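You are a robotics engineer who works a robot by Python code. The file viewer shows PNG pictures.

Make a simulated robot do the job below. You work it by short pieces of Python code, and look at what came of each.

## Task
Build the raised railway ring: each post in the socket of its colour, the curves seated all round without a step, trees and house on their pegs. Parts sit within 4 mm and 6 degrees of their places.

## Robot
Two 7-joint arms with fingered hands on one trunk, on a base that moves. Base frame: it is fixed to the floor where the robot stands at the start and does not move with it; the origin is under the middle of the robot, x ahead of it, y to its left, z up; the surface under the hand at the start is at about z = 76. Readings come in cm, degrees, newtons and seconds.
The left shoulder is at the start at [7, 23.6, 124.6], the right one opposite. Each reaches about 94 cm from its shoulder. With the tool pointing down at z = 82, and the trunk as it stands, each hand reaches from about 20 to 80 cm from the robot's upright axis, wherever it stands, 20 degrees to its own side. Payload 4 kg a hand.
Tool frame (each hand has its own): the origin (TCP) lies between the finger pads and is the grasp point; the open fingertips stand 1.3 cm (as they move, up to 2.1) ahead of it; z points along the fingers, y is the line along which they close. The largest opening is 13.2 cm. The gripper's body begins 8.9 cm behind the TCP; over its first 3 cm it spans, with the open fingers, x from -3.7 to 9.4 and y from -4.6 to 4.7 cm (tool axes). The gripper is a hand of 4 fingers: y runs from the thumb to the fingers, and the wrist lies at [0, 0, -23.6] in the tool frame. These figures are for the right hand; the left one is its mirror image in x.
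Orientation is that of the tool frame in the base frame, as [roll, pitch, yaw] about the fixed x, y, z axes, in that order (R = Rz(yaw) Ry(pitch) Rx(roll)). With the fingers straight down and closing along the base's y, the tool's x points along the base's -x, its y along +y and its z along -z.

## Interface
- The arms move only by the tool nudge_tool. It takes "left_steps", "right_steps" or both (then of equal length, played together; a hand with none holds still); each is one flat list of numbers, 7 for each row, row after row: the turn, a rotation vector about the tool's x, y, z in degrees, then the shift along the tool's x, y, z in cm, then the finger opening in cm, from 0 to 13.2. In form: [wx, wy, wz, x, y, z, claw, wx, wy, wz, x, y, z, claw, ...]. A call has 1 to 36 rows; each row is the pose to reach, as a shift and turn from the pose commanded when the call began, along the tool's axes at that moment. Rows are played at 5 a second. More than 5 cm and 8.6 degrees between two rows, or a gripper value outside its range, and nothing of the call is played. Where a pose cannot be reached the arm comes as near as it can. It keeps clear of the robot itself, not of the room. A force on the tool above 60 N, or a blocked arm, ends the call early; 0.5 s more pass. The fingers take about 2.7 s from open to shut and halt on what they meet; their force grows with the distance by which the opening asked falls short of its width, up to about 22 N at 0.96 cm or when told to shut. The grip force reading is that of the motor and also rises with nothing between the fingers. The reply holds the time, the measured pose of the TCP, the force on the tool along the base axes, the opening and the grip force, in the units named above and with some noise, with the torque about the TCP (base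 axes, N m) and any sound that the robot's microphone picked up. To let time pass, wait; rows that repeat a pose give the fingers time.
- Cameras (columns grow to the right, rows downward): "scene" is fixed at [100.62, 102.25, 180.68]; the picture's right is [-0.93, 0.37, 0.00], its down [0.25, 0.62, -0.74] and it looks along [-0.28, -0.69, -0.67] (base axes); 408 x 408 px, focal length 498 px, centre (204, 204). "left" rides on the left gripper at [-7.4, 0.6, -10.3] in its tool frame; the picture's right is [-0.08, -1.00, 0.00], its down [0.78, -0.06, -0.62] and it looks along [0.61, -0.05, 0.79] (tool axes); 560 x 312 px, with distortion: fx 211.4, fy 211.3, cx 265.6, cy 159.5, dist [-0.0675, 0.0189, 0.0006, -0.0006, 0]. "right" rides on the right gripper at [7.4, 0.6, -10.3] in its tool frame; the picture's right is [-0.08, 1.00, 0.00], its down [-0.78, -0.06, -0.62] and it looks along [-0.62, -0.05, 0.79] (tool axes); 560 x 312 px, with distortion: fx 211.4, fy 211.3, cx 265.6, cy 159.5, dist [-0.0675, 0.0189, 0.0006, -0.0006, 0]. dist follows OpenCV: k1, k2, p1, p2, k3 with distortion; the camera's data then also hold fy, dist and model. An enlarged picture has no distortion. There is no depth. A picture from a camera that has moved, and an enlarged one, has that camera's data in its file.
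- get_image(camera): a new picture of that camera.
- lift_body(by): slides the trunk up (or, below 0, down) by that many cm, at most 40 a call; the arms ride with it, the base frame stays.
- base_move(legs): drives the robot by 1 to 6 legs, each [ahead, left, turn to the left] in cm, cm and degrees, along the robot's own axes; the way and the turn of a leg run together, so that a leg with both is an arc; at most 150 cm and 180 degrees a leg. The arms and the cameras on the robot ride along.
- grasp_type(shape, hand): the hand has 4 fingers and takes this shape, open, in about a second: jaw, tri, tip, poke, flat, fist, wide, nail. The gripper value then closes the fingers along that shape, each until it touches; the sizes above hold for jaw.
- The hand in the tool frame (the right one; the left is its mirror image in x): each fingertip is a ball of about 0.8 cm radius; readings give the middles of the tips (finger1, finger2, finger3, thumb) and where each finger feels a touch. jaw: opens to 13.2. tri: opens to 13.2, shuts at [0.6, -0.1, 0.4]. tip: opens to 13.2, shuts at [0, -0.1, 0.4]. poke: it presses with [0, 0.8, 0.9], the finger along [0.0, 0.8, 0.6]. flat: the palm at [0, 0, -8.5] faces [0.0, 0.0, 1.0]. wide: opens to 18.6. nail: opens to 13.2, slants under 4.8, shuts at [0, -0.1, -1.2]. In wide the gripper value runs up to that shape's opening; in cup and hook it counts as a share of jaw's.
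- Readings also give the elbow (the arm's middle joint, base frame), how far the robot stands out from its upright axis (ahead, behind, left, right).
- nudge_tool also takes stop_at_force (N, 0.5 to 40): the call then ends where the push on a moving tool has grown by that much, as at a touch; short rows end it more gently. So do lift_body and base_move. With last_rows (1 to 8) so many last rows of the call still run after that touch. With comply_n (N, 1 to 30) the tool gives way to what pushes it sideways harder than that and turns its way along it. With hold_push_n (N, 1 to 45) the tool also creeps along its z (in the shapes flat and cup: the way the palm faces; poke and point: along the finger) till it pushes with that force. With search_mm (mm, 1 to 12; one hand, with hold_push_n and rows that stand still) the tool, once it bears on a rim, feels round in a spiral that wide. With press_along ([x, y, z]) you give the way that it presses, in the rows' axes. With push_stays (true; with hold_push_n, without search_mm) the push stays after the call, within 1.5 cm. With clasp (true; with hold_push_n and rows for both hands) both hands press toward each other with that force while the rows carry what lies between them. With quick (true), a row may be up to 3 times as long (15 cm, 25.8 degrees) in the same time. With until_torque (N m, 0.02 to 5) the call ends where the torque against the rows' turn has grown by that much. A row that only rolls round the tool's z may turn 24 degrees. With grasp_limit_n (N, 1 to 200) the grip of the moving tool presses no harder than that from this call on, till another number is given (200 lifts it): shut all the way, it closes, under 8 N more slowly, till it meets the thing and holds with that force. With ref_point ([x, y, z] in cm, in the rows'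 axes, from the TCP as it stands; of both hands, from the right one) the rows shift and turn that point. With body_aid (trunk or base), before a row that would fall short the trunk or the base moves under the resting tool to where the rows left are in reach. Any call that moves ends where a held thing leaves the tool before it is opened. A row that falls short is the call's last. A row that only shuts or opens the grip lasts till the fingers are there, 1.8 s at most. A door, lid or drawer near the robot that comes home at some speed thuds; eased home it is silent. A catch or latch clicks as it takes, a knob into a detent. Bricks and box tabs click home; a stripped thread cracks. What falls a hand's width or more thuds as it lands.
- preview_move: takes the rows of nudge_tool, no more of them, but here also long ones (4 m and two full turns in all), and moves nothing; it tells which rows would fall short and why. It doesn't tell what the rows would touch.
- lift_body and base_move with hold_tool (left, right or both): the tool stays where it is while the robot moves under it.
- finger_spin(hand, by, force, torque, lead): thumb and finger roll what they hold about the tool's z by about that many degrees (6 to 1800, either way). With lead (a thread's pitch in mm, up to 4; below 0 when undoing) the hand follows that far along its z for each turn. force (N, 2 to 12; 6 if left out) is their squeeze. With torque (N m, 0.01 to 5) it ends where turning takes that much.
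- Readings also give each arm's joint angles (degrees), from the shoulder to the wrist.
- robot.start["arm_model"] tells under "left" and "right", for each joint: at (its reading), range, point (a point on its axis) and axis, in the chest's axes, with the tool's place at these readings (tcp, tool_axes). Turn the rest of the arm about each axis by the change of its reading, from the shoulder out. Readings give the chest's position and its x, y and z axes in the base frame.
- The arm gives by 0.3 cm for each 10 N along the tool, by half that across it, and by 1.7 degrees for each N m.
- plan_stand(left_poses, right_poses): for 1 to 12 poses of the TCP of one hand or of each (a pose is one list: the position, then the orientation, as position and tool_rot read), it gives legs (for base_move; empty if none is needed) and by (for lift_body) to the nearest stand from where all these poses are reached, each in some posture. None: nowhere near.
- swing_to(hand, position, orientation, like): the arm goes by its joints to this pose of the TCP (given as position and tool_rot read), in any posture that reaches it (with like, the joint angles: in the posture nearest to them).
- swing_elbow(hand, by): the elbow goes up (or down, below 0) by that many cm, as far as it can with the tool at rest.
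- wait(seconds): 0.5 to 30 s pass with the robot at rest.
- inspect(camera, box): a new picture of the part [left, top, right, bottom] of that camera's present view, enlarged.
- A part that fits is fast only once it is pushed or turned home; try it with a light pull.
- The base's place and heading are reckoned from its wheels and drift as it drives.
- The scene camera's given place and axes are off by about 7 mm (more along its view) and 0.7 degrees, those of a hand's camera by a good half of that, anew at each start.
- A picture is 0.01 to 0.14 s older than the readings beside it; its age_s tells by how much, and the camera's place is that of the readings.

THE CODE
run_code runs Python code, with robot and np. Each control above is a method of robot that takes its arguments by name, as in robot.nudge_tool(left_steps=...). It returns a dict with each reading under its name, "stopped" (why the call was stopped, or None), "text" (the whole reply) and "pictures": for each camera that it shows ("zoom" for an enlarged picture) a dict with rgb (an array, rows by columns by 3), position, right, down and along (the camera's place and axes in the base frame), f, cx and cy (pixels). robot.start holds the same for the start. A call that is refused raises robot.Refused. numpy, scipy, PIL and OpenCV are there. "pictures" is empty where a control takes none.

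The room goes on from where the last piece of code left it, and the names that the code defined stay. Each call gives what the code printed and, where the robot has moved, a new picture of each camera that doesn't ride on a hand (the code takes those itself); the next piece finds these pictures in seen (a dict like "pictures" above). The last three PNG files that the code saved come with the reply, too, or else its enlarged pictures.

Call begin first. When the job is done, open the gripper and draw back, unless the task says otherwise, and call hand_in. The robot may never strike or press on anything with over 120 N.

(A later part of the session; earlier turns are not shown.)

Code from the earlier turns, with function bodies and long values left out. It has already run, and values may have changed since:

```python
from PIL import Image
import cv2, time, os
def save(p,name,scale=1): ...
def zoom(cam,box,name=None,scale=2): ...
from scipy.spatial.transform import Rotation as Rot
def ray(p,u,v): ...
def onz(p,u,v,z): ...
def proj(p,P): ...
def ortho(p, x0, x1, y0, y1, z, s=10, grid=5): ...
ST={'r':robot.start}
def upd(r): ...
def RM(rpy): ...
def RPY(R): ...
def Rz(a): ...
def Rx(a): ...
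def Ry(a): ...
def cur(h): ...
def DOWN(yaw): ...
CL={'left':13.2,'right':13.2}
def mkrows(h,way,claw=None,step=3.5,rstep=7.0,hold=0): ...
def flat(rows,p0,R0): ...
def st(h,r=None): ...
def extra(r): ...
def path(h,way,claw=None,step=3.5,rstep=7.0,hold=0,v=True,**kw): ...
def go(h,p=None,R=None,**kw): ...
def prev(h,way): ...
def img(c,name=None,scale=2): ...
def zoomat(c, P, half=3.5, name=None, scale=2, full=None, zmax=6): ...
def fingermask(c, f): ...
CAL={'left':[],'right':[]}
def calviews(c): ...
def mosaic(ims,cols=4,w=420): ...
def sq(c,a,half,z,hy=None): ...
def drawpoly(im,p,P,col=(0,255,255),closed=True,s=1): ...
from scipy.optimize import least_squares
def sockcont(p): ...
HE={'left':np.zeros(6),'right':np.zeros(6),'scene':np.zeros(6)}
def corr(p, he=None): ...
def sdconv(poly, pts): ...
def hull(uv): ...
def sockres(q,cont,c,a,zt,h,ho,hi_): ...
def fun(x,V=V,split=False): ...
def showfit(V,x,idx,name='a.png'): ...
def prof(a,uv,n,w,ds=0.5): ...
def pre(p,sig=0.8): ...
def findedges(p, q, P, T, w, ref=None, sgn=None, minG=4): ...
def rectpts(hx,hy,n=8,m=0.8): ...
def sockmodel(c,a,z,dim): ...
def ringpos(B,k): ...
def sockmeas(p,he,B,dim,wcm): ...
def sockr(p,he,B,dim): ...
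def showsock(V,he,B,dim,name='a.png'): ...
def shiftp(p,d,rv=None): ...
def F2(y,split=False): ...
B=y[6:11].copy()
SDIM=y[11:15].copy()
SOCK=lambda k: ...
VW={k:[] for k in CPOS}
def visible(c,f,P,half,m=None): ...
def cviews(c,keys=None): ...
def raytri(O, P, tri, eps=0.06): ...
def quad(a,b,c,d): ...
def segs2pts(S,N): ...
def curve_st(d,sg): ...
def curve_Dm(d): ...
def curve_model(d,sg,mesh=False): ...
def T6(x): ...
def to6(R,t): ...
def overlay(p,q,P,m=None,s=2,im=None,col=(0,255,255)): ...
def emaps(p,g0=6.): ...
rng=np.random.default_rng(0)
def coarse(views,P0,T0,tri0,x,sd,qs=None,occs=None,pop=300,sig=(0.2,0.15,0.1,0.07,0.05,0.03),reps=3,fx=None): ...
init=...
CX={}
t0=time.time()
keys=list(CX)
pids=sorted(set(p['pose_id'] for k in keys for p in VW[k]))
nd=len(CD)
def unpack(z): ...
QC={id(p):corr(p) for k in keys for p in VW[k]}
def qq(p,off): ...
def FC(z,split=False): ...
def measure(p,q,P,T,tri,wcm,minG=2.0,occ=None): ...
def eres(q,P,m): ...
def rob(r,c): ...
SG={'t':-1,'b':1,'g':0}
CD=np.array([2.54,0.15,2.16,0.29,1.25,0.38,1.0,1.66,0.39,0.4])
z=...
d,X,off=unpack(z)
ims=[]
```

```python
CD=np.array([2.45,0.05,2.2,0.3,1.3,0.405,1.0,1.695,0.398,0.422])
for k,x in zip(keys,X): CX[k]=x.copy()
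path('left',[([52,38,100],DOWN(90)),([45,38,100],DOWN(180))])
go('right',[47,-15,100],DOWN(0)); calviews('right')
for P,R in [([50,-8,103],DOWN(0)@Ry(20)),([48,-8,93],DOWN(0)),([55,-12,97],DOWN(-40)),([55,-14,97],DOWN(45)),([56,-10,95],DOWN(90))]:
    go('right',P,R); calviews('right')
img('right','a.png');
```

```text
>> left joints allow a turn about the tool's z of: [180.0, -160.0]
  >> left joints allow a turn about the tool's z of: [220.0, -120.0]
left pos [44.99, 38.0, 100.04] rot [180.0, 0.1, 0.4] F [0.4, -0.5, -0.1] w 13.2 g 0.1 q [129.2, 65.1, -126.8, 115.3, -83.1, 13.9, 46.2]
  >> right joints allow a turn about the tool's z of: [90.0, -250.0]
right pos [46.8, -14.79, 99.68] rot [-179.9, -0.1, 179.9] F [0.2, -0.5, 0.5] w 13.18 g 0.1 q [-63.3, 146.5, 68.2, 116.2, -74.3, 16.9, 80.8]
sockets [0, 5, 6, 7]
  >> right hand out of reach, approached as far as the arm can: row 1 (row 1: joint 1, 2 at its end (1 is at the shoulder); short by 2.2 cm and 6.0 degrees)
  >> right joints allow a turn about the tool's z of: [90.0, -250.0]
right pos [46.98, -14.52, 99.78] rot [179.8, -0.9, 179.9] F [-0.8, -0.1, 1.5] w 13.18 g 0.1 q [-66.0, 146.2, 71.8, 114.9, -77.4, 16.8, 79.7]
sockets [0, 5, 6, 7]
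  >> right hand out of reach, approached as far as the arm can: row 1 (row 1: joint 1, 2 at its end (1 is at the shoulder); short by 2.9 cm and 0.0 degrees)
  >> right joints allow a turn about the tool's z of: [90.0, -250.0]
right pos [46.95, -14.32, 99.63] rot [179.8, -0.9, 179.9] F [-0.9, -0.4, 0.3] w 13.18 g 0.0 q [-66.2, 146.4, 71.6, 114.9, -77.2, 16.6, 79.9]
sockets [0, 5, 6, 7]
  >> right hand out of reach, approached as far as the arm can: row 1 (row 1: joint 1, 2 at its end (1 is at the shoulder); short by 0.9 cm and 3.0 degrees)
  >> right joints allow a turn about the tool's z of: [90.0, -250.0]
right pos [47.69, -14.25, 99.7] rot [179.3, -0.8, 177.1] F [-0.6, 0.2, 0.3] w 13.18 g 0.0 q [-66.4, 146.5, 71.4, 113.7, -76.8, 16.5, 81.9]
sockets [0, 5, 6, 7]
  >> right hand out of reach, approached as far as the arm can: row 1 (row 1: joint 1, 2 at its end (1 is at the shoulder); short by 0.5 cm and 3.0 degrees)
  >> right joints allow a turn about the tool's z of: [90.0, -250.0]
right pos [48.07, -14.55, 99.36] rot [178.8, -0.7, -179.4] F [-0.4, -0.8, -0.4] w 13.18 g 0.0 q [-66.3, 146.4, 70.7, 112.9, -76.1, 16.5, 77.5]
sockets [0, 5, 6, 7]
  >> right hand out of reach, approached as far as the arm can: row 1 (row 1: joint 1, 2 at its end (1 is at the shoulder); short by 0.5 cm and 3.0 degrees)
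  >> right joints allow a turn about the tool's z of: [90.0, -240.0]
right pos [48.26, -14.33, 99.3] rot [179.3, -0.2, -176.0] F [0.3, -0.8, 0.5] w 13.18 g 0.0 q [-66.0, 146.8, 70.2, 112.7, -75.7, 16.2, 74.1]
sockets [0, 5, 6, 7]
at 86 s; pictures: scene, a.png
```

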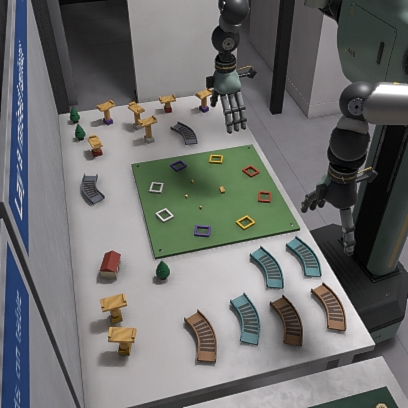

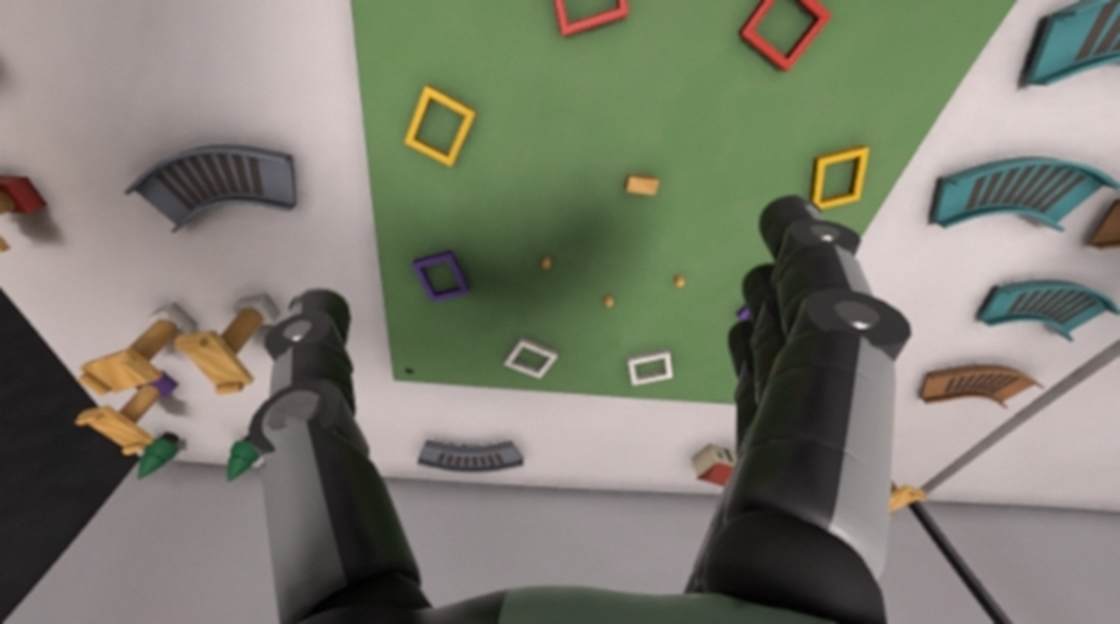

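```python
AM=robot.start['arm_model']
def chest(r=None):
    r=r or ST['r']; return np.array(r['chest position'],float),np.array(r['chest axes'],float).T
def fkc(h,q,jac=False):
    m=AM[h]; R=np.eye(3); t=np.zeros(3); ax=[];pt=[]
    for i in range(7):
        a=np.array(m['axis'][i]); a=a/np.linalg.norm(a); p=np.array(m['point'][i])
        ax.append(R@a); pt.append(R@p+t)
        Ri=Rot.from_rotvec(a*np.radians(q[i]-m['at'][i])).as_matrix()
        t=t+R@(p-Ri@p); R=R@Ri
    P=R@np.array(m['tcp'])+t; Rt=R@np.array(m['tool_axes']).T
    if jac: return P,Rt,np.array([np.r_[np.cross(a,P-p),a] for a,p in zip(ax,pt)]).T,pt
    return P,Rt
def fk(h,q,ch=None):
    c,Rc=ch or chest(); P,R=fkc(h,q); return c+Rc@P,Rc@R
for h in('left','right'): P,R=fk(h,ST['r'][h+'_joint angles']); print(P,RPY(R),cur(h)[0])
def ik(h,P,R,q0,ch=None,n=80):
    c,Rc=ch or chest(); P=Rc.T@(np.array(P)-c); R=Rc.T@R; q=np.array(q0,float); rg=np.array(AM[h]['range']); mid=rg.mean(1); hw=(rg[:,1]-rg[:,0])/2
    for i in range(n):
        p,r,J,_=fkc(h,q,True); e=np.r_[P-p,Rot.from_matrix(R@r.T).as_rotvec()*30]; J=J.copy(); J[3:]*=30
        Ji=J.T@np.linalg.inv(J@J.T+1*np.eye(6)); u=(q-mid)/hw
        dq=np.degrees(Ji@e)+(np.eye(7)-np.linalg.pinv(J)@J)@(-8*u**5)*(i<n-8)
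        q=np.clip(q+dq*min(1,15/(np.abs(dq).max()+1e-9)),rg[:,0]+1,rg[:,1]-1)
    return q,np.linalg.norm(e)
for P in ([45,-35,105],[50,-15,100],[55,-5,90],[50,-55,90]):
    print(ik('right',P,DOWN(0),[115,30,-115,105,-72,18,90]), ik('right',P,DOWN(0),[115,30,-115,105,-72,18,-90]))
```

```text
[ 44.625  38.27  100.017] [179.845   0.072   0.198] [44.99 38.08 99.98]
[ 47.86  -14.17   99.535] [ 179.329   -0.024 -175.857] [ 48.25 -14.33  99.3 ]
(array([ 137.196,   59.492, -128.959,  116.179,  -83.   ,   21.357,   50.057]), np.float64(0.26236609611309686)) (array([ 137.196,   59.492, -128.959,  116.179,  -83.   ,   21.357,   50.057]), np.float64(0.262366328187559))
(array([ 119.267,   30.568, -117.585,  108.913,  -70.59 ,   19.827,   75.678]), np.float64(1.3361036537268282e-14)) (array([ 119.261,   30.57 , -117.576,  108.912,  -70.597,   19.823,   75.676]), np.float64(4.703126603575988e-14))
(array([ 102.304,   12.682, -115.04 ,   86.875,  -68.19 ,   13.201,   74.102]), np.float64(2.8549036676152996e-14)) (array([ 102.279,   12.692, -115.   ,   86.867,  -68.227,   13.177,   74.084]), np.float64(3.8859816429744297e-14))
(array([  99.758,   68.973, -110.641,   77.427,  -79.469,    6.049,    8.375]), np.float64(2.1714502929482152e-14)) (array([  99.698,   68.98 , -110.552,   77.418,  -79.498,    6.022,    8.362]), np.float64(1.0556454783362719e-14))
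at 86 s; pictures: none, as the robot has not moved
```

```python
class Abort(Exception): pass
def path(h,way,claw=None,step=3.5,rstep=7.0,hold=0,v=True,allow=False,**kw):
    rows=mkrows(h,way,claw,step,rstep,hold)
    if claw is not None: CL[h]=claw
    while rows:
        p0,R0=cur(h); n=0
        while n<min(36,len(rows)) and Rot.from_matrix(R0.T@rows[n][1]).magnitude()<np.radians(150): n+=1
        ch,rows=rows[:n],rows[n:]
        r=upd(robot.nudge_tool(**{h+'_steps':flat(ch,p0,R0)},**kw))
        extra(r)
        if r['stopped'] or 'out of reach' in r['text']:
            print('STOPPED',r['stopped']); 
            if not allow: st(h); raise Abort(r['stopped'])
            break
    if v: st(h)
    return r
def extra(r):
    for l in r['text'].split('\n'):
        k=l.split(':')[0]
        if 'joints allow a turn' in k: continue
        if not any(k.startswith(a) for a in ['time','left_','right_','trunk travel','robot x','stands out','chest']): print('  >>',l)
q,e=ik('right',[53,-22,104],DOWN(0),[115,30,-115,105,-72,18,90]); print(q,e)
r=upd(robot.swing_to(hand='right',position=[53,-22,104],orientation=[180,0,180],like=[float(a) for a in q])); extra(r); st('right'); st('left')
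```

```text
[ 124.969   36.15  -121.808  102.685  -74.332   24.883   62.165] 3.189287206671604e-14
right pos [52.98, -22.09, 104.11] rot [180.0, -0.1, -179.9] F [0.0, -0.4, -0.1] w 13.18 g 0.1 q [124.8, 36.5, -120.5, 103.5, -75.4, 24.6, 62.6]
left pos [44.99, 38.07, 99.98] rot [-180.0, 0.2, 0.3] F [0.2, 1.1, 0.3] w 13.2 g 0.0 q [131.0, 64.5, -129.0, 115.5, -82.1, 14.4, 46.3]
at 94 s; pictures: scene
```

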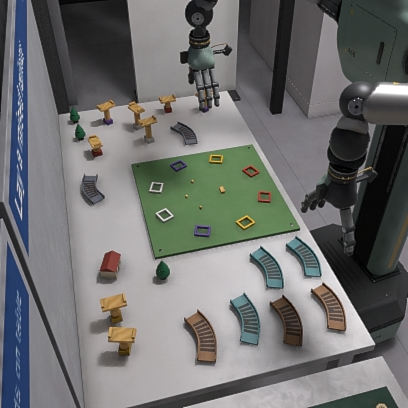

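```python
CAL['right']=CAL['right'][:4]
for P,R in [([50,-8,102],DOWN(0)@Ry(15)),([48,-8,93],DOWN(0)),([55,-12,97],DOWN(-40)),([52,-14,86],DOWN(-20)),([55,-14,85],DOWN(20)),([55,-14,97],DOWN(45)),([56,-10,95],DOWN(90)),([56,-6,85],DOWN(90)),([57,-10,95],DOWN(135)),([62,-10,97],DOWN(180)),([60,-12,84],DOWN(180)),([58,-8,92],DOWN(220))]:
    go('right',P,R,v=False); calviews('right')
st('right')
```

```text
sockets [0, 3, 4, 5, 7]
sockets [0, 5, 7]
sockets [5, 6, 7]
sockets [5, 6, 7]
sockets [0, 7]
sockets [0, 1, 6]
sockets [1, 2, 4, 7]
sockets [2]
sockets [2, 3, 5]
sockets [1, 3, 4, 5, 6]
sockets [2, 4]
sockets [4, 5]
right pos [58.01, -7.66, 91.99] rot [179.8, -0.1, 40.2] F [0.0, -0.2, -0.3] w 13.18 g 0.0 q [111.0, 11.0, -127.3, 86.1, -58.0, 22.2, -145.5]
at 120 s; pictures: scene, 310_zoom.png, 314_zoom.png, 315_zoom.png
```

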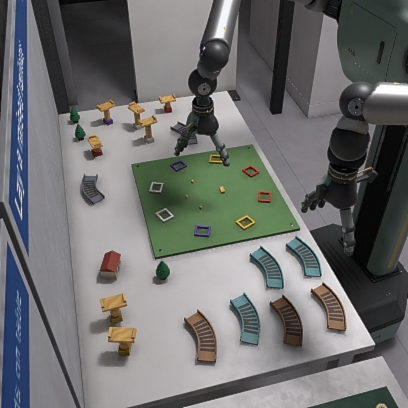

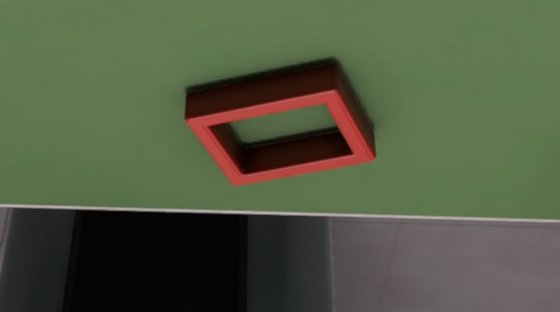

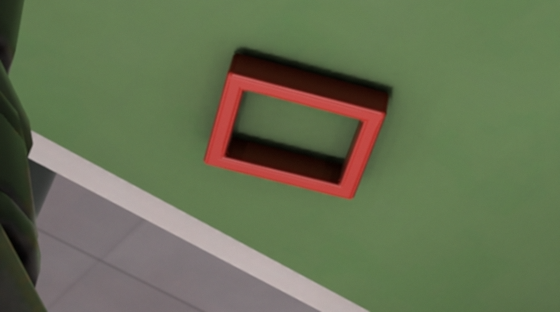

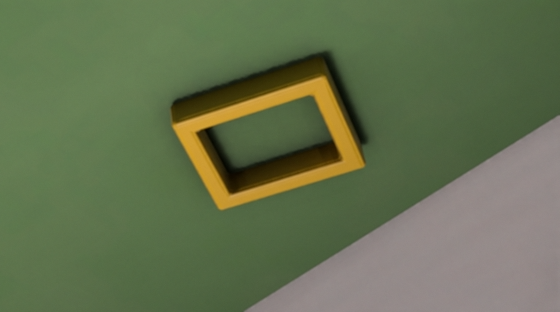

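```python
def sockalone(p,B0=None,sd=0.5):
    B0=B if B0 is None else B0
    q=corr(p); c,a=ringpos(B0,p['k']); P0,T0,N0=sockmodel([0,0],0,0,SDIM)
    x,sc=coarse([p],P0,T0,None,[c[0],c[1],B0[4],a,0,0],[sd,sd,0,0.5,0,0],qs=[q],pop=200,sig=(0.25,0.15,0.08,0.04),reps=2)
    # local pseudo ring so that ringpos gives x
    y=np.array([x[0],x[1],x[3]-45*p['k'],0,x[2]]); he=HE[p['cam']]
    for w in (0.2,0.12,0.08):
        sockmeas(p,he,y,SDIM,w)
        s=least_squares(lambda u:rob(sockr(p,he,[u[0],u[1],u[2],0,u[3]],SDIM),0.3),y[[0,1,2,4]],max_nfev=10); y[[0,1,2,4]]=s.x
    r=sockr(p,he,y,SDIM); p['rms']=np.sqrt(np.mean(r**2)); p['n']=len(r); return y
for c in CAL:
    for p in CAL[c]: sockalone(p)
    print(np.array([p['rms'] for p in CAL[c]]))
```

```text
[0.034 0.081 0.037 0.022 0.043 0.047 0.04  0.024 0.047 0.116 0.074 0.032 0.119 0.155 0.048 0.084 0.057 0.031 0.07  0.322 0.031 0.172 0.084 0.042 0.08  0.245 0.098 0.052
 0.042 0.057 0.31  0.345 0.05  0.075 0.245 0.122 0.036 0.072 0.07  0.299 0.209 0.073 0.204 0.186 0.163 0.106 0.133 0.054 0.141 0.119 0.028 0.12  0.1   0.048 0.034 0.126]
[0.103 0.058 0.104 0.092 0.112 0.121 0.154 0.044 0.119 0.1   0.072 0.108 0.045 0.084 0.18  0.062 0.082 0.123 0.141 0.079 0.094 0.112 0.087 0.109 0.095 0.093 0.109 0.121
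 0.085 0.074 0.066 0.292 0.101 0.07  0.282 0.101 0.134 0.104 0.09  0.065]
at 120 s; pictures: none, as the robot has not moved
```

```python
VV=[p for c in CAL for p in CAL[c] if p['rms']<0.2]
ids=sorted(set((p['cam'],p['pose_id']) for p in VV)); II=[ids.index((p['cam'],p['pose_id'])) for p in VV]
def F3(y,split=False,st_=0.05,sr=0.05):
    d=y[17:].reshape(-1,6)
    out=[sockr(shiftp(p,d[i,:3],d[i,3:]),y[:6] if p['cam']=='left' else y[6:12],y[12:17],SDIM) for p,i in zip(VV,II)]
    if split: return out
    return np.concatenate([rob(o,0.3) for o in out]+[(d[:,:3]/st_).ravel()*0.4,(d[:,3:]/sr).ravel()*0.4])
from scipy.sparse import lil_matrix
y=np.r_[HE['left'],np.zeros(6),B,np.zeros(6*len(ids))]
o=F3(y,True); nr=sum(map(len,o)); Sp=lil_matrix((nr+6*len(ids),len(y)),dtype=int); a=0
for oo,i in zip(o,II): Sp[a:a+len(oo),:17]=1; Sp[a:a+len(oo),17+6*i:23+6*i]=1; a+=len(oo)
for i in range(len(ids)):
    for j in range(3): Sp[nr+3*i+j,17+6*i+j]=1; Sp[nr+3*len(ids)+3*i+j,20+6*i+j]=1
from scipy.optimize._numdiff import approx_derivative
def gn(F,y,Sp=None,n=8):
    for it in range(n):
        J=approx_derivative(F,y,method='2-point',abs_step=1e-4,sparsity=Sp); J=J.toarray() if Sp is not None else J
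        dy=np.linalg.solve(J.T@J+1e-6*np.eye(len(y)),-J.T@F(y)); y=y+dy
        if np.abs(dy).max()<1e-3: break
    return y,J
def F3l(y): 
    d=y[17:].reshape(-1,6); return np.concatenate(F3(y,True)+[(d[:,:3]/0.05).ravel()*0.4,(d[:,3:]/0.05).ravel()*0.4])
y,J=gn(F3l,y,Sp,5)
sig=np.sqrt(np.diag(np.linalg.inv(J.T@J)))*0.4
print(y[:6],sig[:6]);print(y[6:12],sig[6:12]);print(y[12:17],sig[12:17])
d=y[17:].reshape(-1,6)
for i,k in enumerate(ids):
    p=VV[II.index(i)]; print(k,p['tcp'][0],RPY(p['tcp'][1]).round(0),II.count(i),d[i])
print(np.array([np.sqrt(np.mean(r**2)) for r in F3(y,True)]))
```

```text
[-0.257 -0.628  0.052  0.072 -0.253  0.194] [0.021 0.068 0.092 0.026 0.044 0.059]
[-0.232 -0.279 -0.86  -0.638 -0.379 -0.156] [0.025 0.07  0.09  0.028 0.048 0.057]
[56.25  -6.411 15.454 16.996 78.113] [0.01  0.01  0.068 0.006 0.112]
('left', 9.9) [ 46.97  -0.06 102.14] [180.   0.  -0.] 5 [-0.104  0.009 -0.042 -0.007  0.112 -0.03 ]
('left', 11.4) [47.16 -5.19 93.54] [180.   0.  -0.] 4 [-0.042  0.175 -0.071  0.112  0.042  0.013]
('left', 13.2) [ 49.85  -2.82 104.37] [180.  20.   0.] 6 [-0.06   0.083 -0.061  0.084  0.055 -0.121]
('left', 15.8) [56.92  5.24 98.1 ] [180.   0.  50.] 2 [ 0.003  0.026 -0.08   0.01   0.034 -0.069]
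('left', 19.4) [57.11  4.69 96.87] [180.   0. -45.] 3 [ 0.012  0.075 -0.013  0.053 -0.016 -0.017]
('left', 21.9) [56.82 -7.9  96.96] [-180.    0.  -90.] 3 [-0.     0.061  0.289  0.169  0.354  0.365]
('left', 23.8) [ 58.88  -6.45 100.68] [180.   8. -90.] 3 [-0.117 -0.014 -0.11   0.04   0.034 -0.119]
('left', 26.8) [57.06  2.55 95.86] [ 180.    0. -135.] 2 [ 0.004 -0.001 -0.012 -0.025 -0.024 -0.036]
('left', 29.3) [61.87 -0.15 96.86] [180.   0. 180.] 2 [-0.065 -0.033 -0.011 -0.035  0.013 -0.029]
('left', 30.9) [ 57.99   4.01 102.21] [-180.   15. -180.] 4 [-0.048  0.072 -0.153 -0.039  0.032 -0.12 ]
('left', 32.8) [58.06 -3.49 92.97] [180.   0. 150.] 1 [-0.057  0.057  0.046  0.017  0.024 -0.017]
('left', 34.7) [56.99 -2.6  94.8 ] [-180.    0.  115.] 3 [-0.05   0.15   0.397  0.58   0.043  0.479]
('left', 37.8) [61.84  3.88 84.11] [180.   0. 180.] 2 [ 0.072  0.091 -0.13  -0.004 -0.02  -0.119]
('left', 41.4) [64.02 -2.02 83.99] [-180.   -0. -120.] 2 [-0.099  0.131 -0.095  0.039 -0.061 -0.096]
('left', 45.1) [56.    4.96 85.13] [180.   0. -50.] 3 [ 0.046  0.041  0.053  0.086 -0.039 -0.058]
('left', 47.6) [52.07  5.96 83.99] [180.   0.   0.] 2 [-0.031 -0.02  -0.005  0.008  0.032 -0.074]
('left', 49.5) [59.91  7.07 83.71] [180.   0.  30.] 1 [-0.01   0.055 -0.003  0.006  0.005  0.002]
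('right', 79.7) [ 46.99 -14.79  99.74] [-180.   -0.  180.] 4 [ 0.067  0.014 -0.072  0.029  0.002  0.023]
('right', 96.6) [ 50.29  -7.71 101.85] [-180.  -15. -180.] 5 [ 0.002 -0.054  0.068 -0.003 -0.052  0.04 ]
('right', 98.9) [47.75 -7.99 92.69] [ 180.   -0. -180.] 3 [ 0.039 -0.093  0.021 -0.062  0.024  0.039]
('right', 101.1) [ 54.96 -12.14  97.23] [-180.   -0.  140.] 3 [-0.035 -0.023  0.06   0.001 -0.018 -0.046]
('right', 102.9) [ 52.1  -14.24  85.83] [-180.    0.  160.] 3 [ 0.075  0.008  0.023  0.017 -0.039 -0.018]
('right', 105.1) [ 55.1  -13.83  85.31] [ 180.    0. -160.] 2 [-0.048 -0.072  0.023 -0.013 -0.002  0.001]
('right', 106.9) [ 54.64 -13.93  96.8 ] [-180.    0. -135.] 3 [ 0.068 -0.047  0.036  0.     0.003 -0.016]
('right', 109.1) [ 56.16 -10.17  95.03] [180.  -0. -90.] 4 [ 0.081 -0.061 -0.125  0.091 -0.081  0.083]
('right', 111.0) [55.98 -5.86 85.17] [-180.    0.  -90.] 1 [ 0.136  0.015 -0.003  0.001 -0.02  -0.037]
('right', 113.4) [ 56.95 -10.17  95.13] [180.  -0. -45.] 3 [ 0.202 -0.135  0.011 -0.029 -0.018  0.042]
('right', 115.7) [62.01 -9.91 96.82] [180.   0.  -0.] 3 [-0.234 -0.177 -0.184 -0.042 -0.17  -0.185]
('right', 117.5) [ 60.09 -12.29  83.97] [180.   0.  -0.] 2 [ 0.083 -0.141  0.028 -0.002  0.     0.028]
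('right', 119.6) [58.01 -7.66 91.99] [180.  -0.  40.] 2 [ 0.109 -0.195  0.117 -0.08  -0.008  0.047]
[0.055 0.091 0.065 0.04  0.051 0.084 0.063 0.06  0.072 0.122 0.08  0.071 0.131 0.158 0.063 0.101 0.08  0.081 0.087 0.067 1.032 0.76  0.259 0.098 0.112 0.072 0.057 0.065
 0.072 0.087 0.158 0.083 0.093 0.096 0.097 0.533 1.376 0.555 0.137 0.086 0.16  0.127 0.086 0.125 0.137 0.08  0.068 0.129 0.077 0.071 0.145 0.048 0.087 0.115 0.178 0.057
 0.083 0.07  0.046 0.057 0.072 0.08  0.149 0.054 0.061 0.078 0.101 0.064 0.057 0.089 0.088 0.071 0.084 0.091 0.101 0.09  0.064 0.078 0.073 0.252 0.378 0.697 0.117 0.105
 0.078 0.062]
at 120 s; pictures: none, as the robot has not moved
```

```python
HE['left']=y[:6].copy(); HE['right']=y[6:12].copy(); B=y[12:17].copy()
def sockalone2(p):
    c,a=ringpos(B,p['k']); he=HE[p['cam']]; y=np.array([c[0],c[1],a-45*p['k'],0,B[4]])
    for w in (0.35,0.25,0.15,0.08):
        sockmeas(p,he,y,SDIM,w)
        s=least_squares(lambda u:rob(sockr(p,he,[u[0],u[1],y[2],0,y[4]],SDIM),w*3),y[:2],max_nfev=10); y[:2]=s.x
    r=sockr(p,he,y,SDIM); p['rms']=np.sqrt(np.mean(r**2)); return y[:2]-c
for c in CAL:
    dd=np.array([sockalone2(p) for p in CAL[c]]); print(np.array([p['rms'] for p in CAL[c]])); print(dd.T)
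def calib():
    global VV,ids,II
    VV=[p for c in CAL for p in CAL[c] if p['rms']<0.22]
    ids=sorted(set((p['cam'],p['pose_id']) for p in VV)); II=[ids.index((p['cam'],p['pose_id'])) for p in VV]
    y=np.r_[HE['left'],HE['right'],B,np.zeros(6*len(ids))]
    o=F3(y,True); nr=sum(map(len,o)); Sp=lil_matrix((nr+6*len(ids),len(y)),dtype=int); a=0
    for oo,i in zip(o,II): Sp[a:a+len(oo),:17]=1; Sp[a:a+len(oo),17+6*i:23+6*i]=1; a+=len(oo)
    for i in range(len(ids)):
        for j in range(3): Sp[nr+3*i+j,17+6*i+j]=1; Sp[nr+3*len(ids)+3*i+j,20+6*i+j]=1
    y,J=gn(F3l,y,Sp,5); sig=np.sqrt(np.diag(np.linalg.inv(J.T@J)))*0.4
    print(y[:6],sig[:6]);print(y[6:12],sig[6:12]);print(y[12:17],sig[12:17])
    d=y[17:].reshape(-1,6)
    for i,k in enumerate(ids):
        p=VV[II.index(i)]; print(k,p['tcp'][0],RPY(p['tcp'][1]).round(0),II.count(i),d[i])
    print(np.array([np.sqrt(np.mean(r**2)) for r in F3(y,True)]))
    return y
y=calib()
```

```text
[0.065 0.088 0.043 0.029 0.057 0.06  0.055 0.035 0.078 0.13  0.096 0.057 0.127 0.155 0.076 0.106 0.08  0.052 0.086 0.066 0.05  0.043 0.094 0.07  0.114 0.079 0.119 0.078
 0.049 0.063 0.039 0.048 0.063 0.084 0.041 0.197 0.065 0.103 0.096 0.057 0.052 0.082 0.068 0.04  0.113 0.112 0.213 0.125 0.159 0.134 0.084 0.148 0.124 0.057 0.06  0.127]
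[[ 0.249  0.208  0.161  0.173  0.241  0.154  0.118  0.071  0.193  0.138  0.092  0.059  0.074  0.091  0.182  0.044 -0.003 -0.006 -0.014 -0.034  0.01  -0.037 -0.02
  -0.049  0.171  0.12   0.179  0.193 -0.018  0.004  0.035  0.082  0.057  0.081  0.125  0.067 -0.01  -0.026  0.012  0.117  0.104  0.116  0.193  0.158  0.166  0.167
  -0.124 -0.307 -0.034  0.086 -0.129 -0.108 -0.051  0.049  0.029  0.014]
 [ 0.001  0.025  0.011 -0.03  -0.027 -0.205 -0.181 -0.177 -0.247 -0.07  -0.069 -0.101 -0.132 -0.161 -0.108  0.012 -0.013 -0.084 -0.094 -0.203 -0.117 -0.122 -0.099
  -0.09   0.028 -0.116 -0.087 -0.031 -0.014  0.001  0.015  0.075  0.041  0.03   0.006 -0.023 -0.047 -0.109 -0.15  -0.089 -0.037 -0.088 -0.087 -0.15  -0.158 -0.17
  -0.052 -0.17  -0.386 -0.335  0.    -0.035  0.006  0.048  0.014 -0.055]]
[0.08  0.054 0.096 0.047 0.096 0.117 0.178 0.059 0.105 0.07  0.053 0.059 0.102 0.084 0.146 0.054 0.062 0.093 0.1   0.067 0.048 0.082 0.092 0.06  0.071 0.096 0.106 0.087
 0.057 0.066 0.071 0.104 0.095 0.059 0.029 0.107 0.125 0.106 0.137 0.125]
[[ 0.007 -0.05  -0.015  0.004 -0.091 -0.016 -0.01  -0.037 -0.092 -0.029 -0.056 -0.061  0.037  0.021 -0.024 -0.086 -0.095 -0.134  0.024  0.015 -0.095 -0.094 -0.082
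  -0.054 -0.085 -0.199 -0.047 -0.153 -0.197 -0.19  -0.214  0.019 -0.096 -0.117 -0.109 -0.068 -0.047 -0.036  0.003 -0.032]
 [-0.005 -0.033 -0.066 -0.034  0.026  0.05   0.074  0.076  0.055  0.092  0.13   0.097  0.046  0.057  0.054 -0.003  0.012  0.003  0.057  0.076  0.036  0.009  0.053
   0.098  0.135  0.1    0.027 -0.012  0.151  0.151  0.155  0.166  0.194  0.151  0.085  0.035  0.109  0.154  0.27   0.332]]
[-0.246 -0.644  0.081  0.076 -0.3    0.447] [0.02  0.066 0.09  0.02  0.043 0.057]
[-0.248 -0.322 -0.906 -0.698 -0.413 -0.055] [0.024 0.069 0.089 0.026 0.047 0.057]
[56.245 -6.425 15.292 17.012 78.118] [0.01  0.01  0.068 0.005 0.11 ]
('left', 9.9) [ 46.97  -0.06 102.14] [180.   0.  -0.] 5 [-0.114  0.004  0.031 -0.084  0.101  0.048]
('left', 11.4) [47.16 -5.19 93.54] [180.   0.  -0.] 4 [-0.067  0.178 -0.019  0.024  0.014  0.081]
('left', 13.2) [ 49.85  -2.82 104.37] [180.  20.   0.] 6 [-0.062  0.085  0.008  0.061  0.035 -0.031]
('left', 15.8) [56.92  5.24 98.1 ] [180.   0.  50.] 2 [ 0.045 -0.005 -0.026 -0.002 -0.007 -0.022]
('left', 19.4) [57.11  4.69 96.87] [180.   0. -45.] 4 [-0.002  0.087  0.026 -0.026 -0.054 -0.005]
('left', 21.9) [56.82 -7.9  96.96] [-180.    0.  -90.] 3 [-0.009  0.09   0.063  0.014  0.013  0.04 ]
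('left', 23.8) [ 58.88  -6.45 100.68] [180.   8. -90.] 4 [-0.14  -0.016 -0.061 -0.001  0.057 -0.055]
('left', 26.8) [57.06  2.55 95.86] [ 180.    0. -135.] 3 [-0.002 -0.004 -0.    -0.015  0.048  0.049]
('left', 29.3) [61.87 -0.15 96.86] [180.   0. 180.] 4 [-0.096 -0.035 -0.016  0.021  0.035  0.066]
('left', 30.9) [ 57.99   4.01 102.21] [-180.   15. -180.] 5 [-0.061  0.101 -0.062 -0.08  -0.055 -0.043]
('left', 32.8) [58.06 -3.49 92.97] [180.   0. 150.] 3 [-0.122  0.072  0.015  0.005  0.028 -0.036]
('left', 34.7) [56.99 -2.6  94.8 ] [-180.    0.  115.] 3 [-0.122  0.125  0.029  0.083  0.013  0.035]
('left', 37.8) [61.84  3.88 84.11] [180.   0. 180.] 2 [ 0.108  0.085 -0.081  0.002 -0.015 -0.063]
('left', 41.4) [64.02 -2.02 83.99] [-180.   -0. -120.] 2 [-0.076  0.114 -0.055  0.039  0.014 -0.048]
('left', 45.1) [56.    4.96 85.13] [180.   0. -50.] 3 [ 0.06   0.048  0.085  0.018 -0.038 -0.013]
('left', 47.6) [52.07  5.96 83.99] [180.   0.   0.] 2 [-0.017 -0.019  0.033  0.002  0.003 -0.041]
('left', 49.5) [59.91  7.07 83.71] [180.   0.  30.] 1 [ 0.032  0.039  0.032  0.004 -0.004  0.002]
('right', 79.7) [ 46.99 -14.79  99.74] [-180.   -0.  180.] 4 [ 0.061  0.021 -0.087  0.017  0.009 -0.014]
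('right', 96.6) [ 50.29  -7.71 101.85] [-180.  -15. -180.] 5 [ 0.015 -0.035  0.07  -0.003 -0.016 -0.014]
('right', 98.9) [47.75 -7.99 92.69] [ 180.   -0. -180.] 3 [ 0.051 -0.091  0.004 -0.063  0.026  0.022]
('right', 101.1) [ 54.96 -12.14  97.23] [-180.   -0.  140.] 3 [-0.04  -0.052  0.057 -0.003 -0.02  -0.073]
('right', 102.9) [ 52.1  -14.24  85.83] [-180.    0.  160.] 3 [ 0.085 -0.01   0.007  0.008 -0.031 -0.041]
('right', 105.1) [ 55.1  -13.83  85.31] [ 180.    0. -160.] 2 [-0.031 -0.077  0.004 -0.022  0.007 -0.003]
('right', 106.9) [ 54.64 -13.93  96.8 ] [-180.    0. -135.] 3 [ 0.061 -0.049  0.023  0.     0.005 -0.045]
('right', 109.1) [ 56.16 -10.17  95.03] [180.  -0. -90.] 4 [ 0.062 -0.042 -0.115  0.048 -0.074  0.036]
('right', 111.0) [55.98 -5.86 85.17] [-180.    0.  -90.] 1 [ 0.134  0.028 -0.007 -0.003 -0.02  -0.039]
('right', 113.4) [ 56.95 -10.17  95.13] [180.  -0. -45.] 3 [ 0.161 -0.136  0.016 -0.054 -0.03  -0.009]
('right', 115.7) [62.01 -9.91 96.82] [180.   0.  -0.] 5 [-0.041 -0.117 -0.107 -0.032 -0.035  0.093]
('right', 117.5) [ 60.09 -12.29  83.97] [180.   0.  -0.] 2 [ 0.047 -0.162  0.021  0.    -0.007  0.047]
('right', 119.6) [58.01 -7.66 91.99] [180.  -0.  40.] 2 [ 0.082 -0.225  0.113 -0.091 -0.011  0.041]
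[0.06  0.093 0.055 0.041 0.058 0.079 0.073 0.049 0.053 0.122 0.083 0.059 0.131 0.152 0.058 0.086 0.062 0.055 0.099 0.092 0.093 0.044 0.115 0.077 0.091 0.047 0.098 0.06
 0.055 0.078 0.041 0.05  0.074 0.105 0.05  0.186 0.069 0.087 0.082 0.08  0.038 0.076 0.044 0.046 0.114 0.114 0.134 0.063 0.149 0.127 0.077 0.125 0.122 0.057 0.049 0.125
 0.082 0.054 0.135 0.048 0.083 0.114 0.176 0.041 0.085 0.077 0.046 0.053 0.065 0.075 0.144 0.053 0.054 0.073 0.089 0.054 0.051 0.096 0.088 0.071 0.074 0.072 0.1   0.092
 0.065 0.06  0.051 0.099 0.08  0.083 0.04  0.104 0.115 0.1   0.072 0.06 ]
at 120 s; pictures: none, as the robot has not moved
```

```python
HE['left']=y[:6].copy(); HE['right']=y[6:12].copy(); B=y[12:17].copy()
path('right',[([55,-20,100],DOWN(110)),([46,-50,100],DOWN(0))])
upd(robot.wait(seconds=0.5)); f=img('right','a.png')
Image.fromarray(ortho(corr(f),30,105,-85,-10,76.3,12)).save('b.png')
```

```text
right pos [46.01, -49.9, 99.94] rot [179.8, -0.4, -179.9] F [-0.6, -1.1, -0.6] w 13.18 g 0.1 q [139.7, 69.7, -141.5, 99.0, -84.0, 14.8, 22.6]
at 128 s; pictures: scene, a.png, b.png
```

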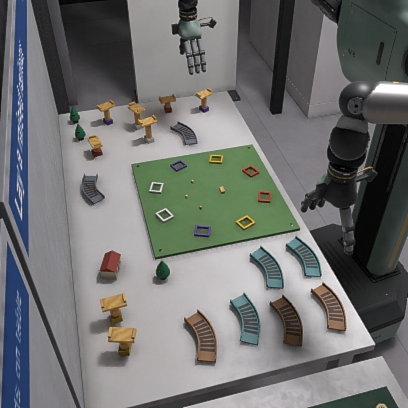

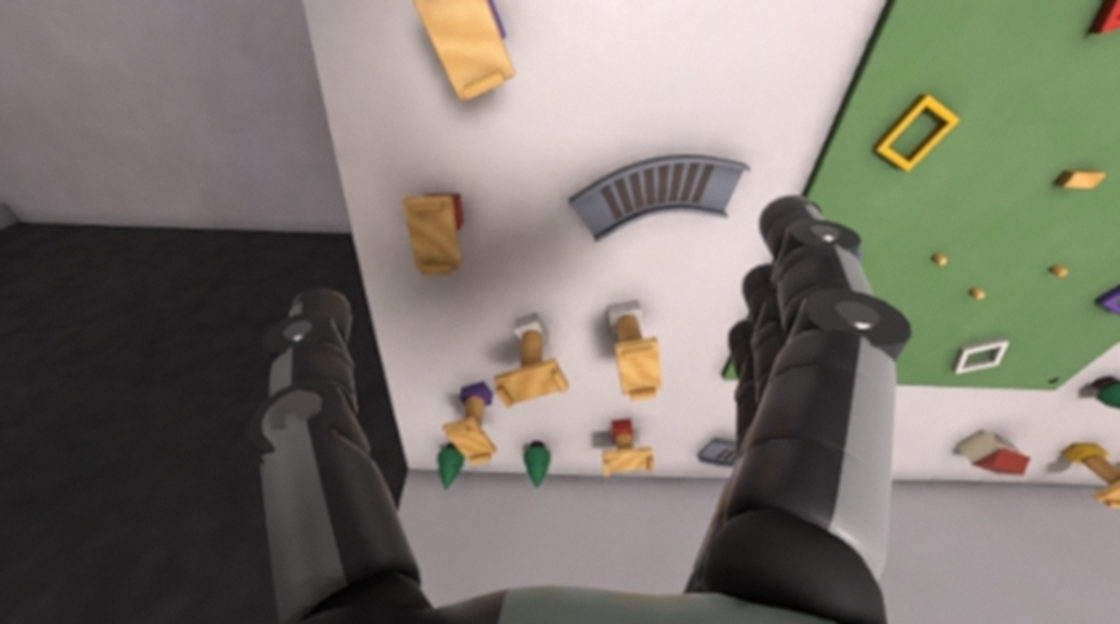

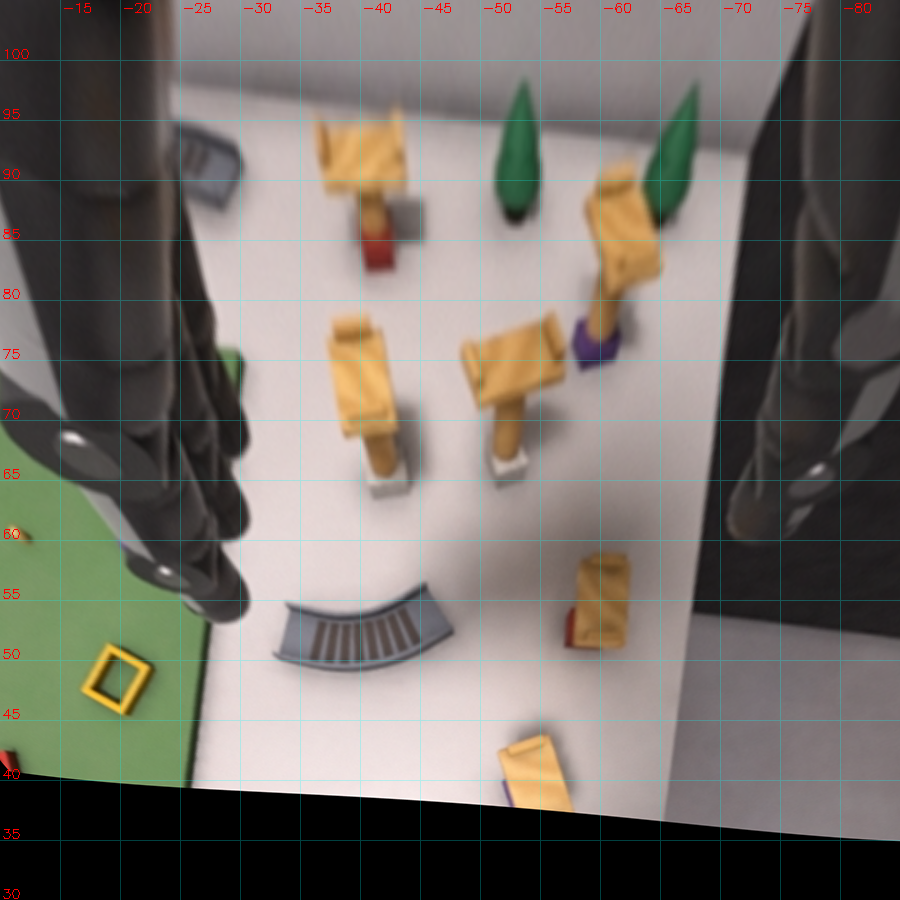

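```python
PPOS={'p1':[39.5,-53.5],'r1':[52.3,-58.6],'w1':[65,-42.2],'w2':[66,-52.3],'p2':[76.2,-59.6],'r2':[84,-41.5]}
for k in PPOS: VW[k]=[]
def pviews(c,keys=None):
    upd(robot.wait(seconds=0.5)); f=img(c); n=[]
    for k in (keys or PPOS):
        P=np.r_[PPOS[k],80]
        if visible(c,corr(f),P+[0,0,3],(2.5,2.5)) and visible(c,corr(f),P-[0,0,3],(1.5,1.5)):
            p=zoomat(c,P,6,full=corr(f)); p['pose_id']=ST['r']['time']; VW[k].append(p); n.append(k)
    print(n)
pviews('right')
for P,R in [([38,-48,92],DOWN(0)),([44,-42,92],DOWN(-30)),([52,-38,92],DOWN(-30)),([55,-40,92],DOWN(-70))]:
    go('right',P,R); pviews('right')
print({k:len(v) for k,v in VW.items()})
save(VW['r1'][-1],'a.png'); save(VW['w1'][-1],'b.png'); save(VW['w2'][-2],'c.png')
```

```text
['r1', 'w1', 'w2', 'p2', 'r2']
right pos [38.1, -48.07, 91.54] rot [-179.9, 0.2, 179.7] F [-0.8, 0.4, 0.2] w 13.18 g 0.0 q [138.0, 86.7, -143.3, 115.1, -83.9, -0.4, 27.4]
['p1', 'w1', 'w2', 'p2']
right pos [43.71, -41.8, 92.22] rot [-179.9, 0.0, 150.3] F [-0.1, 0.4, 0.2] w 13.18 g 0.1 q [123.4, 70.8, -132.8, 113.5, -75.9, 5.2, 69.1]
['w2', 'p2']
right pos [52.05, -38.26, 91.98] rot [-179.9, 0.3, 149.5] F [0.5, -0.1, -0.1] w 13.18 g 0.2 q [114.8, 55.4, -128.3, 99.3, -70.5, 10.5, 71.6]
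['p1', 'w1', 'w2', 'p2']
right pos [55.18, -39.71, 91.88] rot [-180.0, -0.4, 110.0] F [-0.3, -0.3, 0.6] w 13.18 g 0.0 q [109.9, 53.2, -123.5, 89.3, -72.6, 12.3, 104.4]
['r1', 'w2']
{'t1': 3, 't2': 5, 'b1': 4, 'b2': 4, 't3': 6, 'b3': 5, 'p1': 2, 'r1': 2, 'w1': 3, 'w2': 5, 'p2': 4, 'r2': 1}
at 136 s; pictures: scene, a.png, b.png, c.png
```

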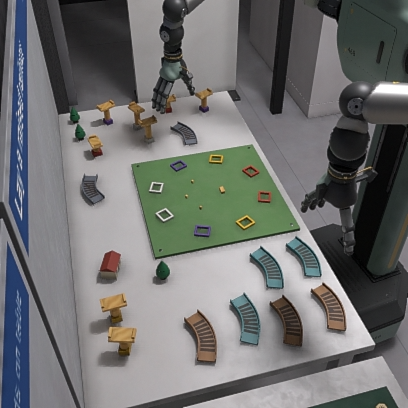

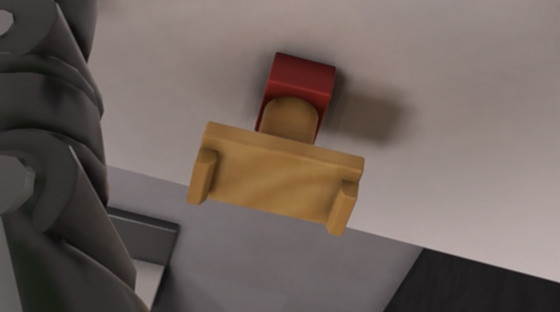

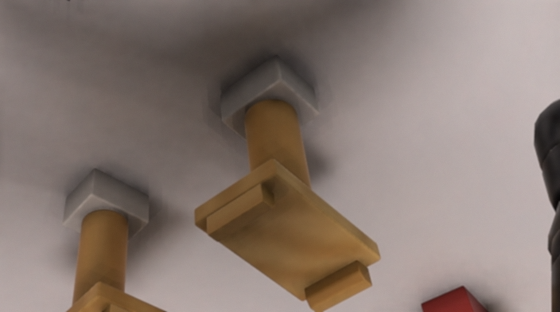

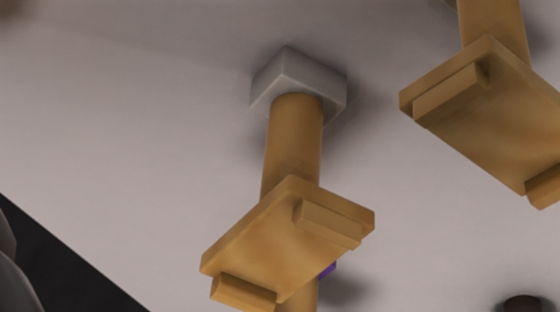

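```python
def boxe(x0,x1,y0,y1,z0,z1):
    c=np.array([[x0,y0],[x1,y0],[x1,y1],[x0,y1]]); lo=np.c_[c,np.full(4,z0)]; hi=np.c_[c,np.full(4,z1)]
    S=[];tr=quad(*lo)+quad(*hi)
    for i in range(4):
        j=(i+1)%4; S+=[(lo[i],lo[j]),(hi[i],hi[j]),(lo[i],hi[i])]; tr+=quad(lo[i],lo[j],hi[j],hi[i])
    return S,tr
# bx,by,bh,rs,px,py,pt,li,lo,ly,lh,lc,lv
def post_model(d,Hp,mesh=False,camloc=None):
    bx,by,bh,rs,px,py,pt,li,lo,ly,lh,lc,lv=d
    S1,t1=boxe(-bx,bx,-by,by,0,bh); S2,t2=boxe(-px,px,-py,py,Hp-pt,Hp)
    S=S1+S2; N=[4,4,3]*4+[8,8,1,5,5,1]*2; tr=t1+t2
    for s in (1,-1):
        sec=np.array([[lo,0],[lo,lh],[lc,lh],[li,lv],[li,0]]); A=np.c_[s*sec[:,0],np.full(5,-ly),Hp+sec[:,1]]; Bq=A+[0,2*ly,0]
        for i in range(5):
            j=(i+1)%5; S+=[(A[i],Bq[i]),(A[i],A[j]),(Bq[i],Bq[j])]; N+=[4,1,1]; tr+=quad(A[i],A[j],Bq[j],Bq[i])
        for Q in (A,Bq): tr+=[[Q[0],Q[1],Q[2]],[Q[0],Q[2],Q[3]],[Q[0],Q[3],Q[4]]]
    if mesh:
        th=np.linspace(0,2*np.pi,13); c=np.c_[np.cos(th),np.sin(th),0*th]*rs*0.97
        for i in range(12): tr+=quad(c[i]+[0,0,bh],c[i+1]+[0,0,bh],c[i+1]+[0,0,Hp-pt],c[i]+[0,0,Hp-pt])
        return np.array(tr)
    if camloc is not None:
        a=np.arctan2(camloc[1],camloc[0]); b=np.arccos(min(1,rs/max(np.hypot(*camloc[:2]),1e-3)))
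        for s in(1,-1):
            c=np.array([np.cos(a+s*b),np.sin(a+s*b),0])*rs; S.append((c+[0,0,bh],c+[0,0,Hp-pt])); N.append(6)
    return segs2pts(S,N)
PD=np.array([1.3,1.6,1.6,1.0,3.0,1.8,0.6,2.3,2.9,1.2,0.8,2.55,0.45])
PH={'r':5.0,'y':6.0,'p':7.0,'w':8.0}; ZT=76.32
pinit={'p1':[39.5,-53.5,15],'r1':[52.3,-58.6,0],'w1':[65,-42.2,8],'w2':[66,-52.3,100],'p2':[76.2,-59.6,25]}
PX={}
def fxP(x): return T6([x[0],x[1],x[2],x[3],0,0])
for k,v in pinit.items():
    best=None
    for dh in (-1,-0.5,0,0.5,1):
        Hp=PH[k[0]]+dh; P0,T0=post_model(PD,Hp); tri=post_model(PD,Hp,True)
        x,sc=coarse(VW[k],P0,T0,tri,[v[0],v[1],ZT,v[2]],[.4,.4,.05,8],fx=fxP,pop=200,reps=2)
        if best is None or sc>best[0]: best=(sc,Hp,x)
    print(k,best); PX[k]=best
ims=[]
for k in PX:
    R,t=fxP(PX[k][2]); P=post_model(PD,PX[k][1])[0]@R.T+t; p=VW[k][-1]; q=corr(p); tri=post_model(PD,PX[k][1],True)@R.T+t
    ims.append(overlay(p,q,P,(0,0,~raytri(q['position'],P,tri)))[:,200:920])
Image.fromarray(mosaic(ims,3,600)).save('a.png')
```

```text
p1 (np.float32(0.5201186), 7.0, array([ 39.093, -53.614,  76.263,  18.195]))
r1 (np.float32(0.5530859), 5.0, array([ 52.181, -58.593,  76.517,  -3.863]))
w1 (np.float32(0.4998863), 8.0, array([ 65.157, -42.221,  76.335,   9.408]))
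w2 (np.float32(0.49456), 8.5, array([ 66.094, -51.917,  76.103, 108.784]))
p2 (np.float32(0.4538873), 7.5, array([ 75.698, -59.362,  76.125,  17.594]))
at 136 s; pictures: a.png
```

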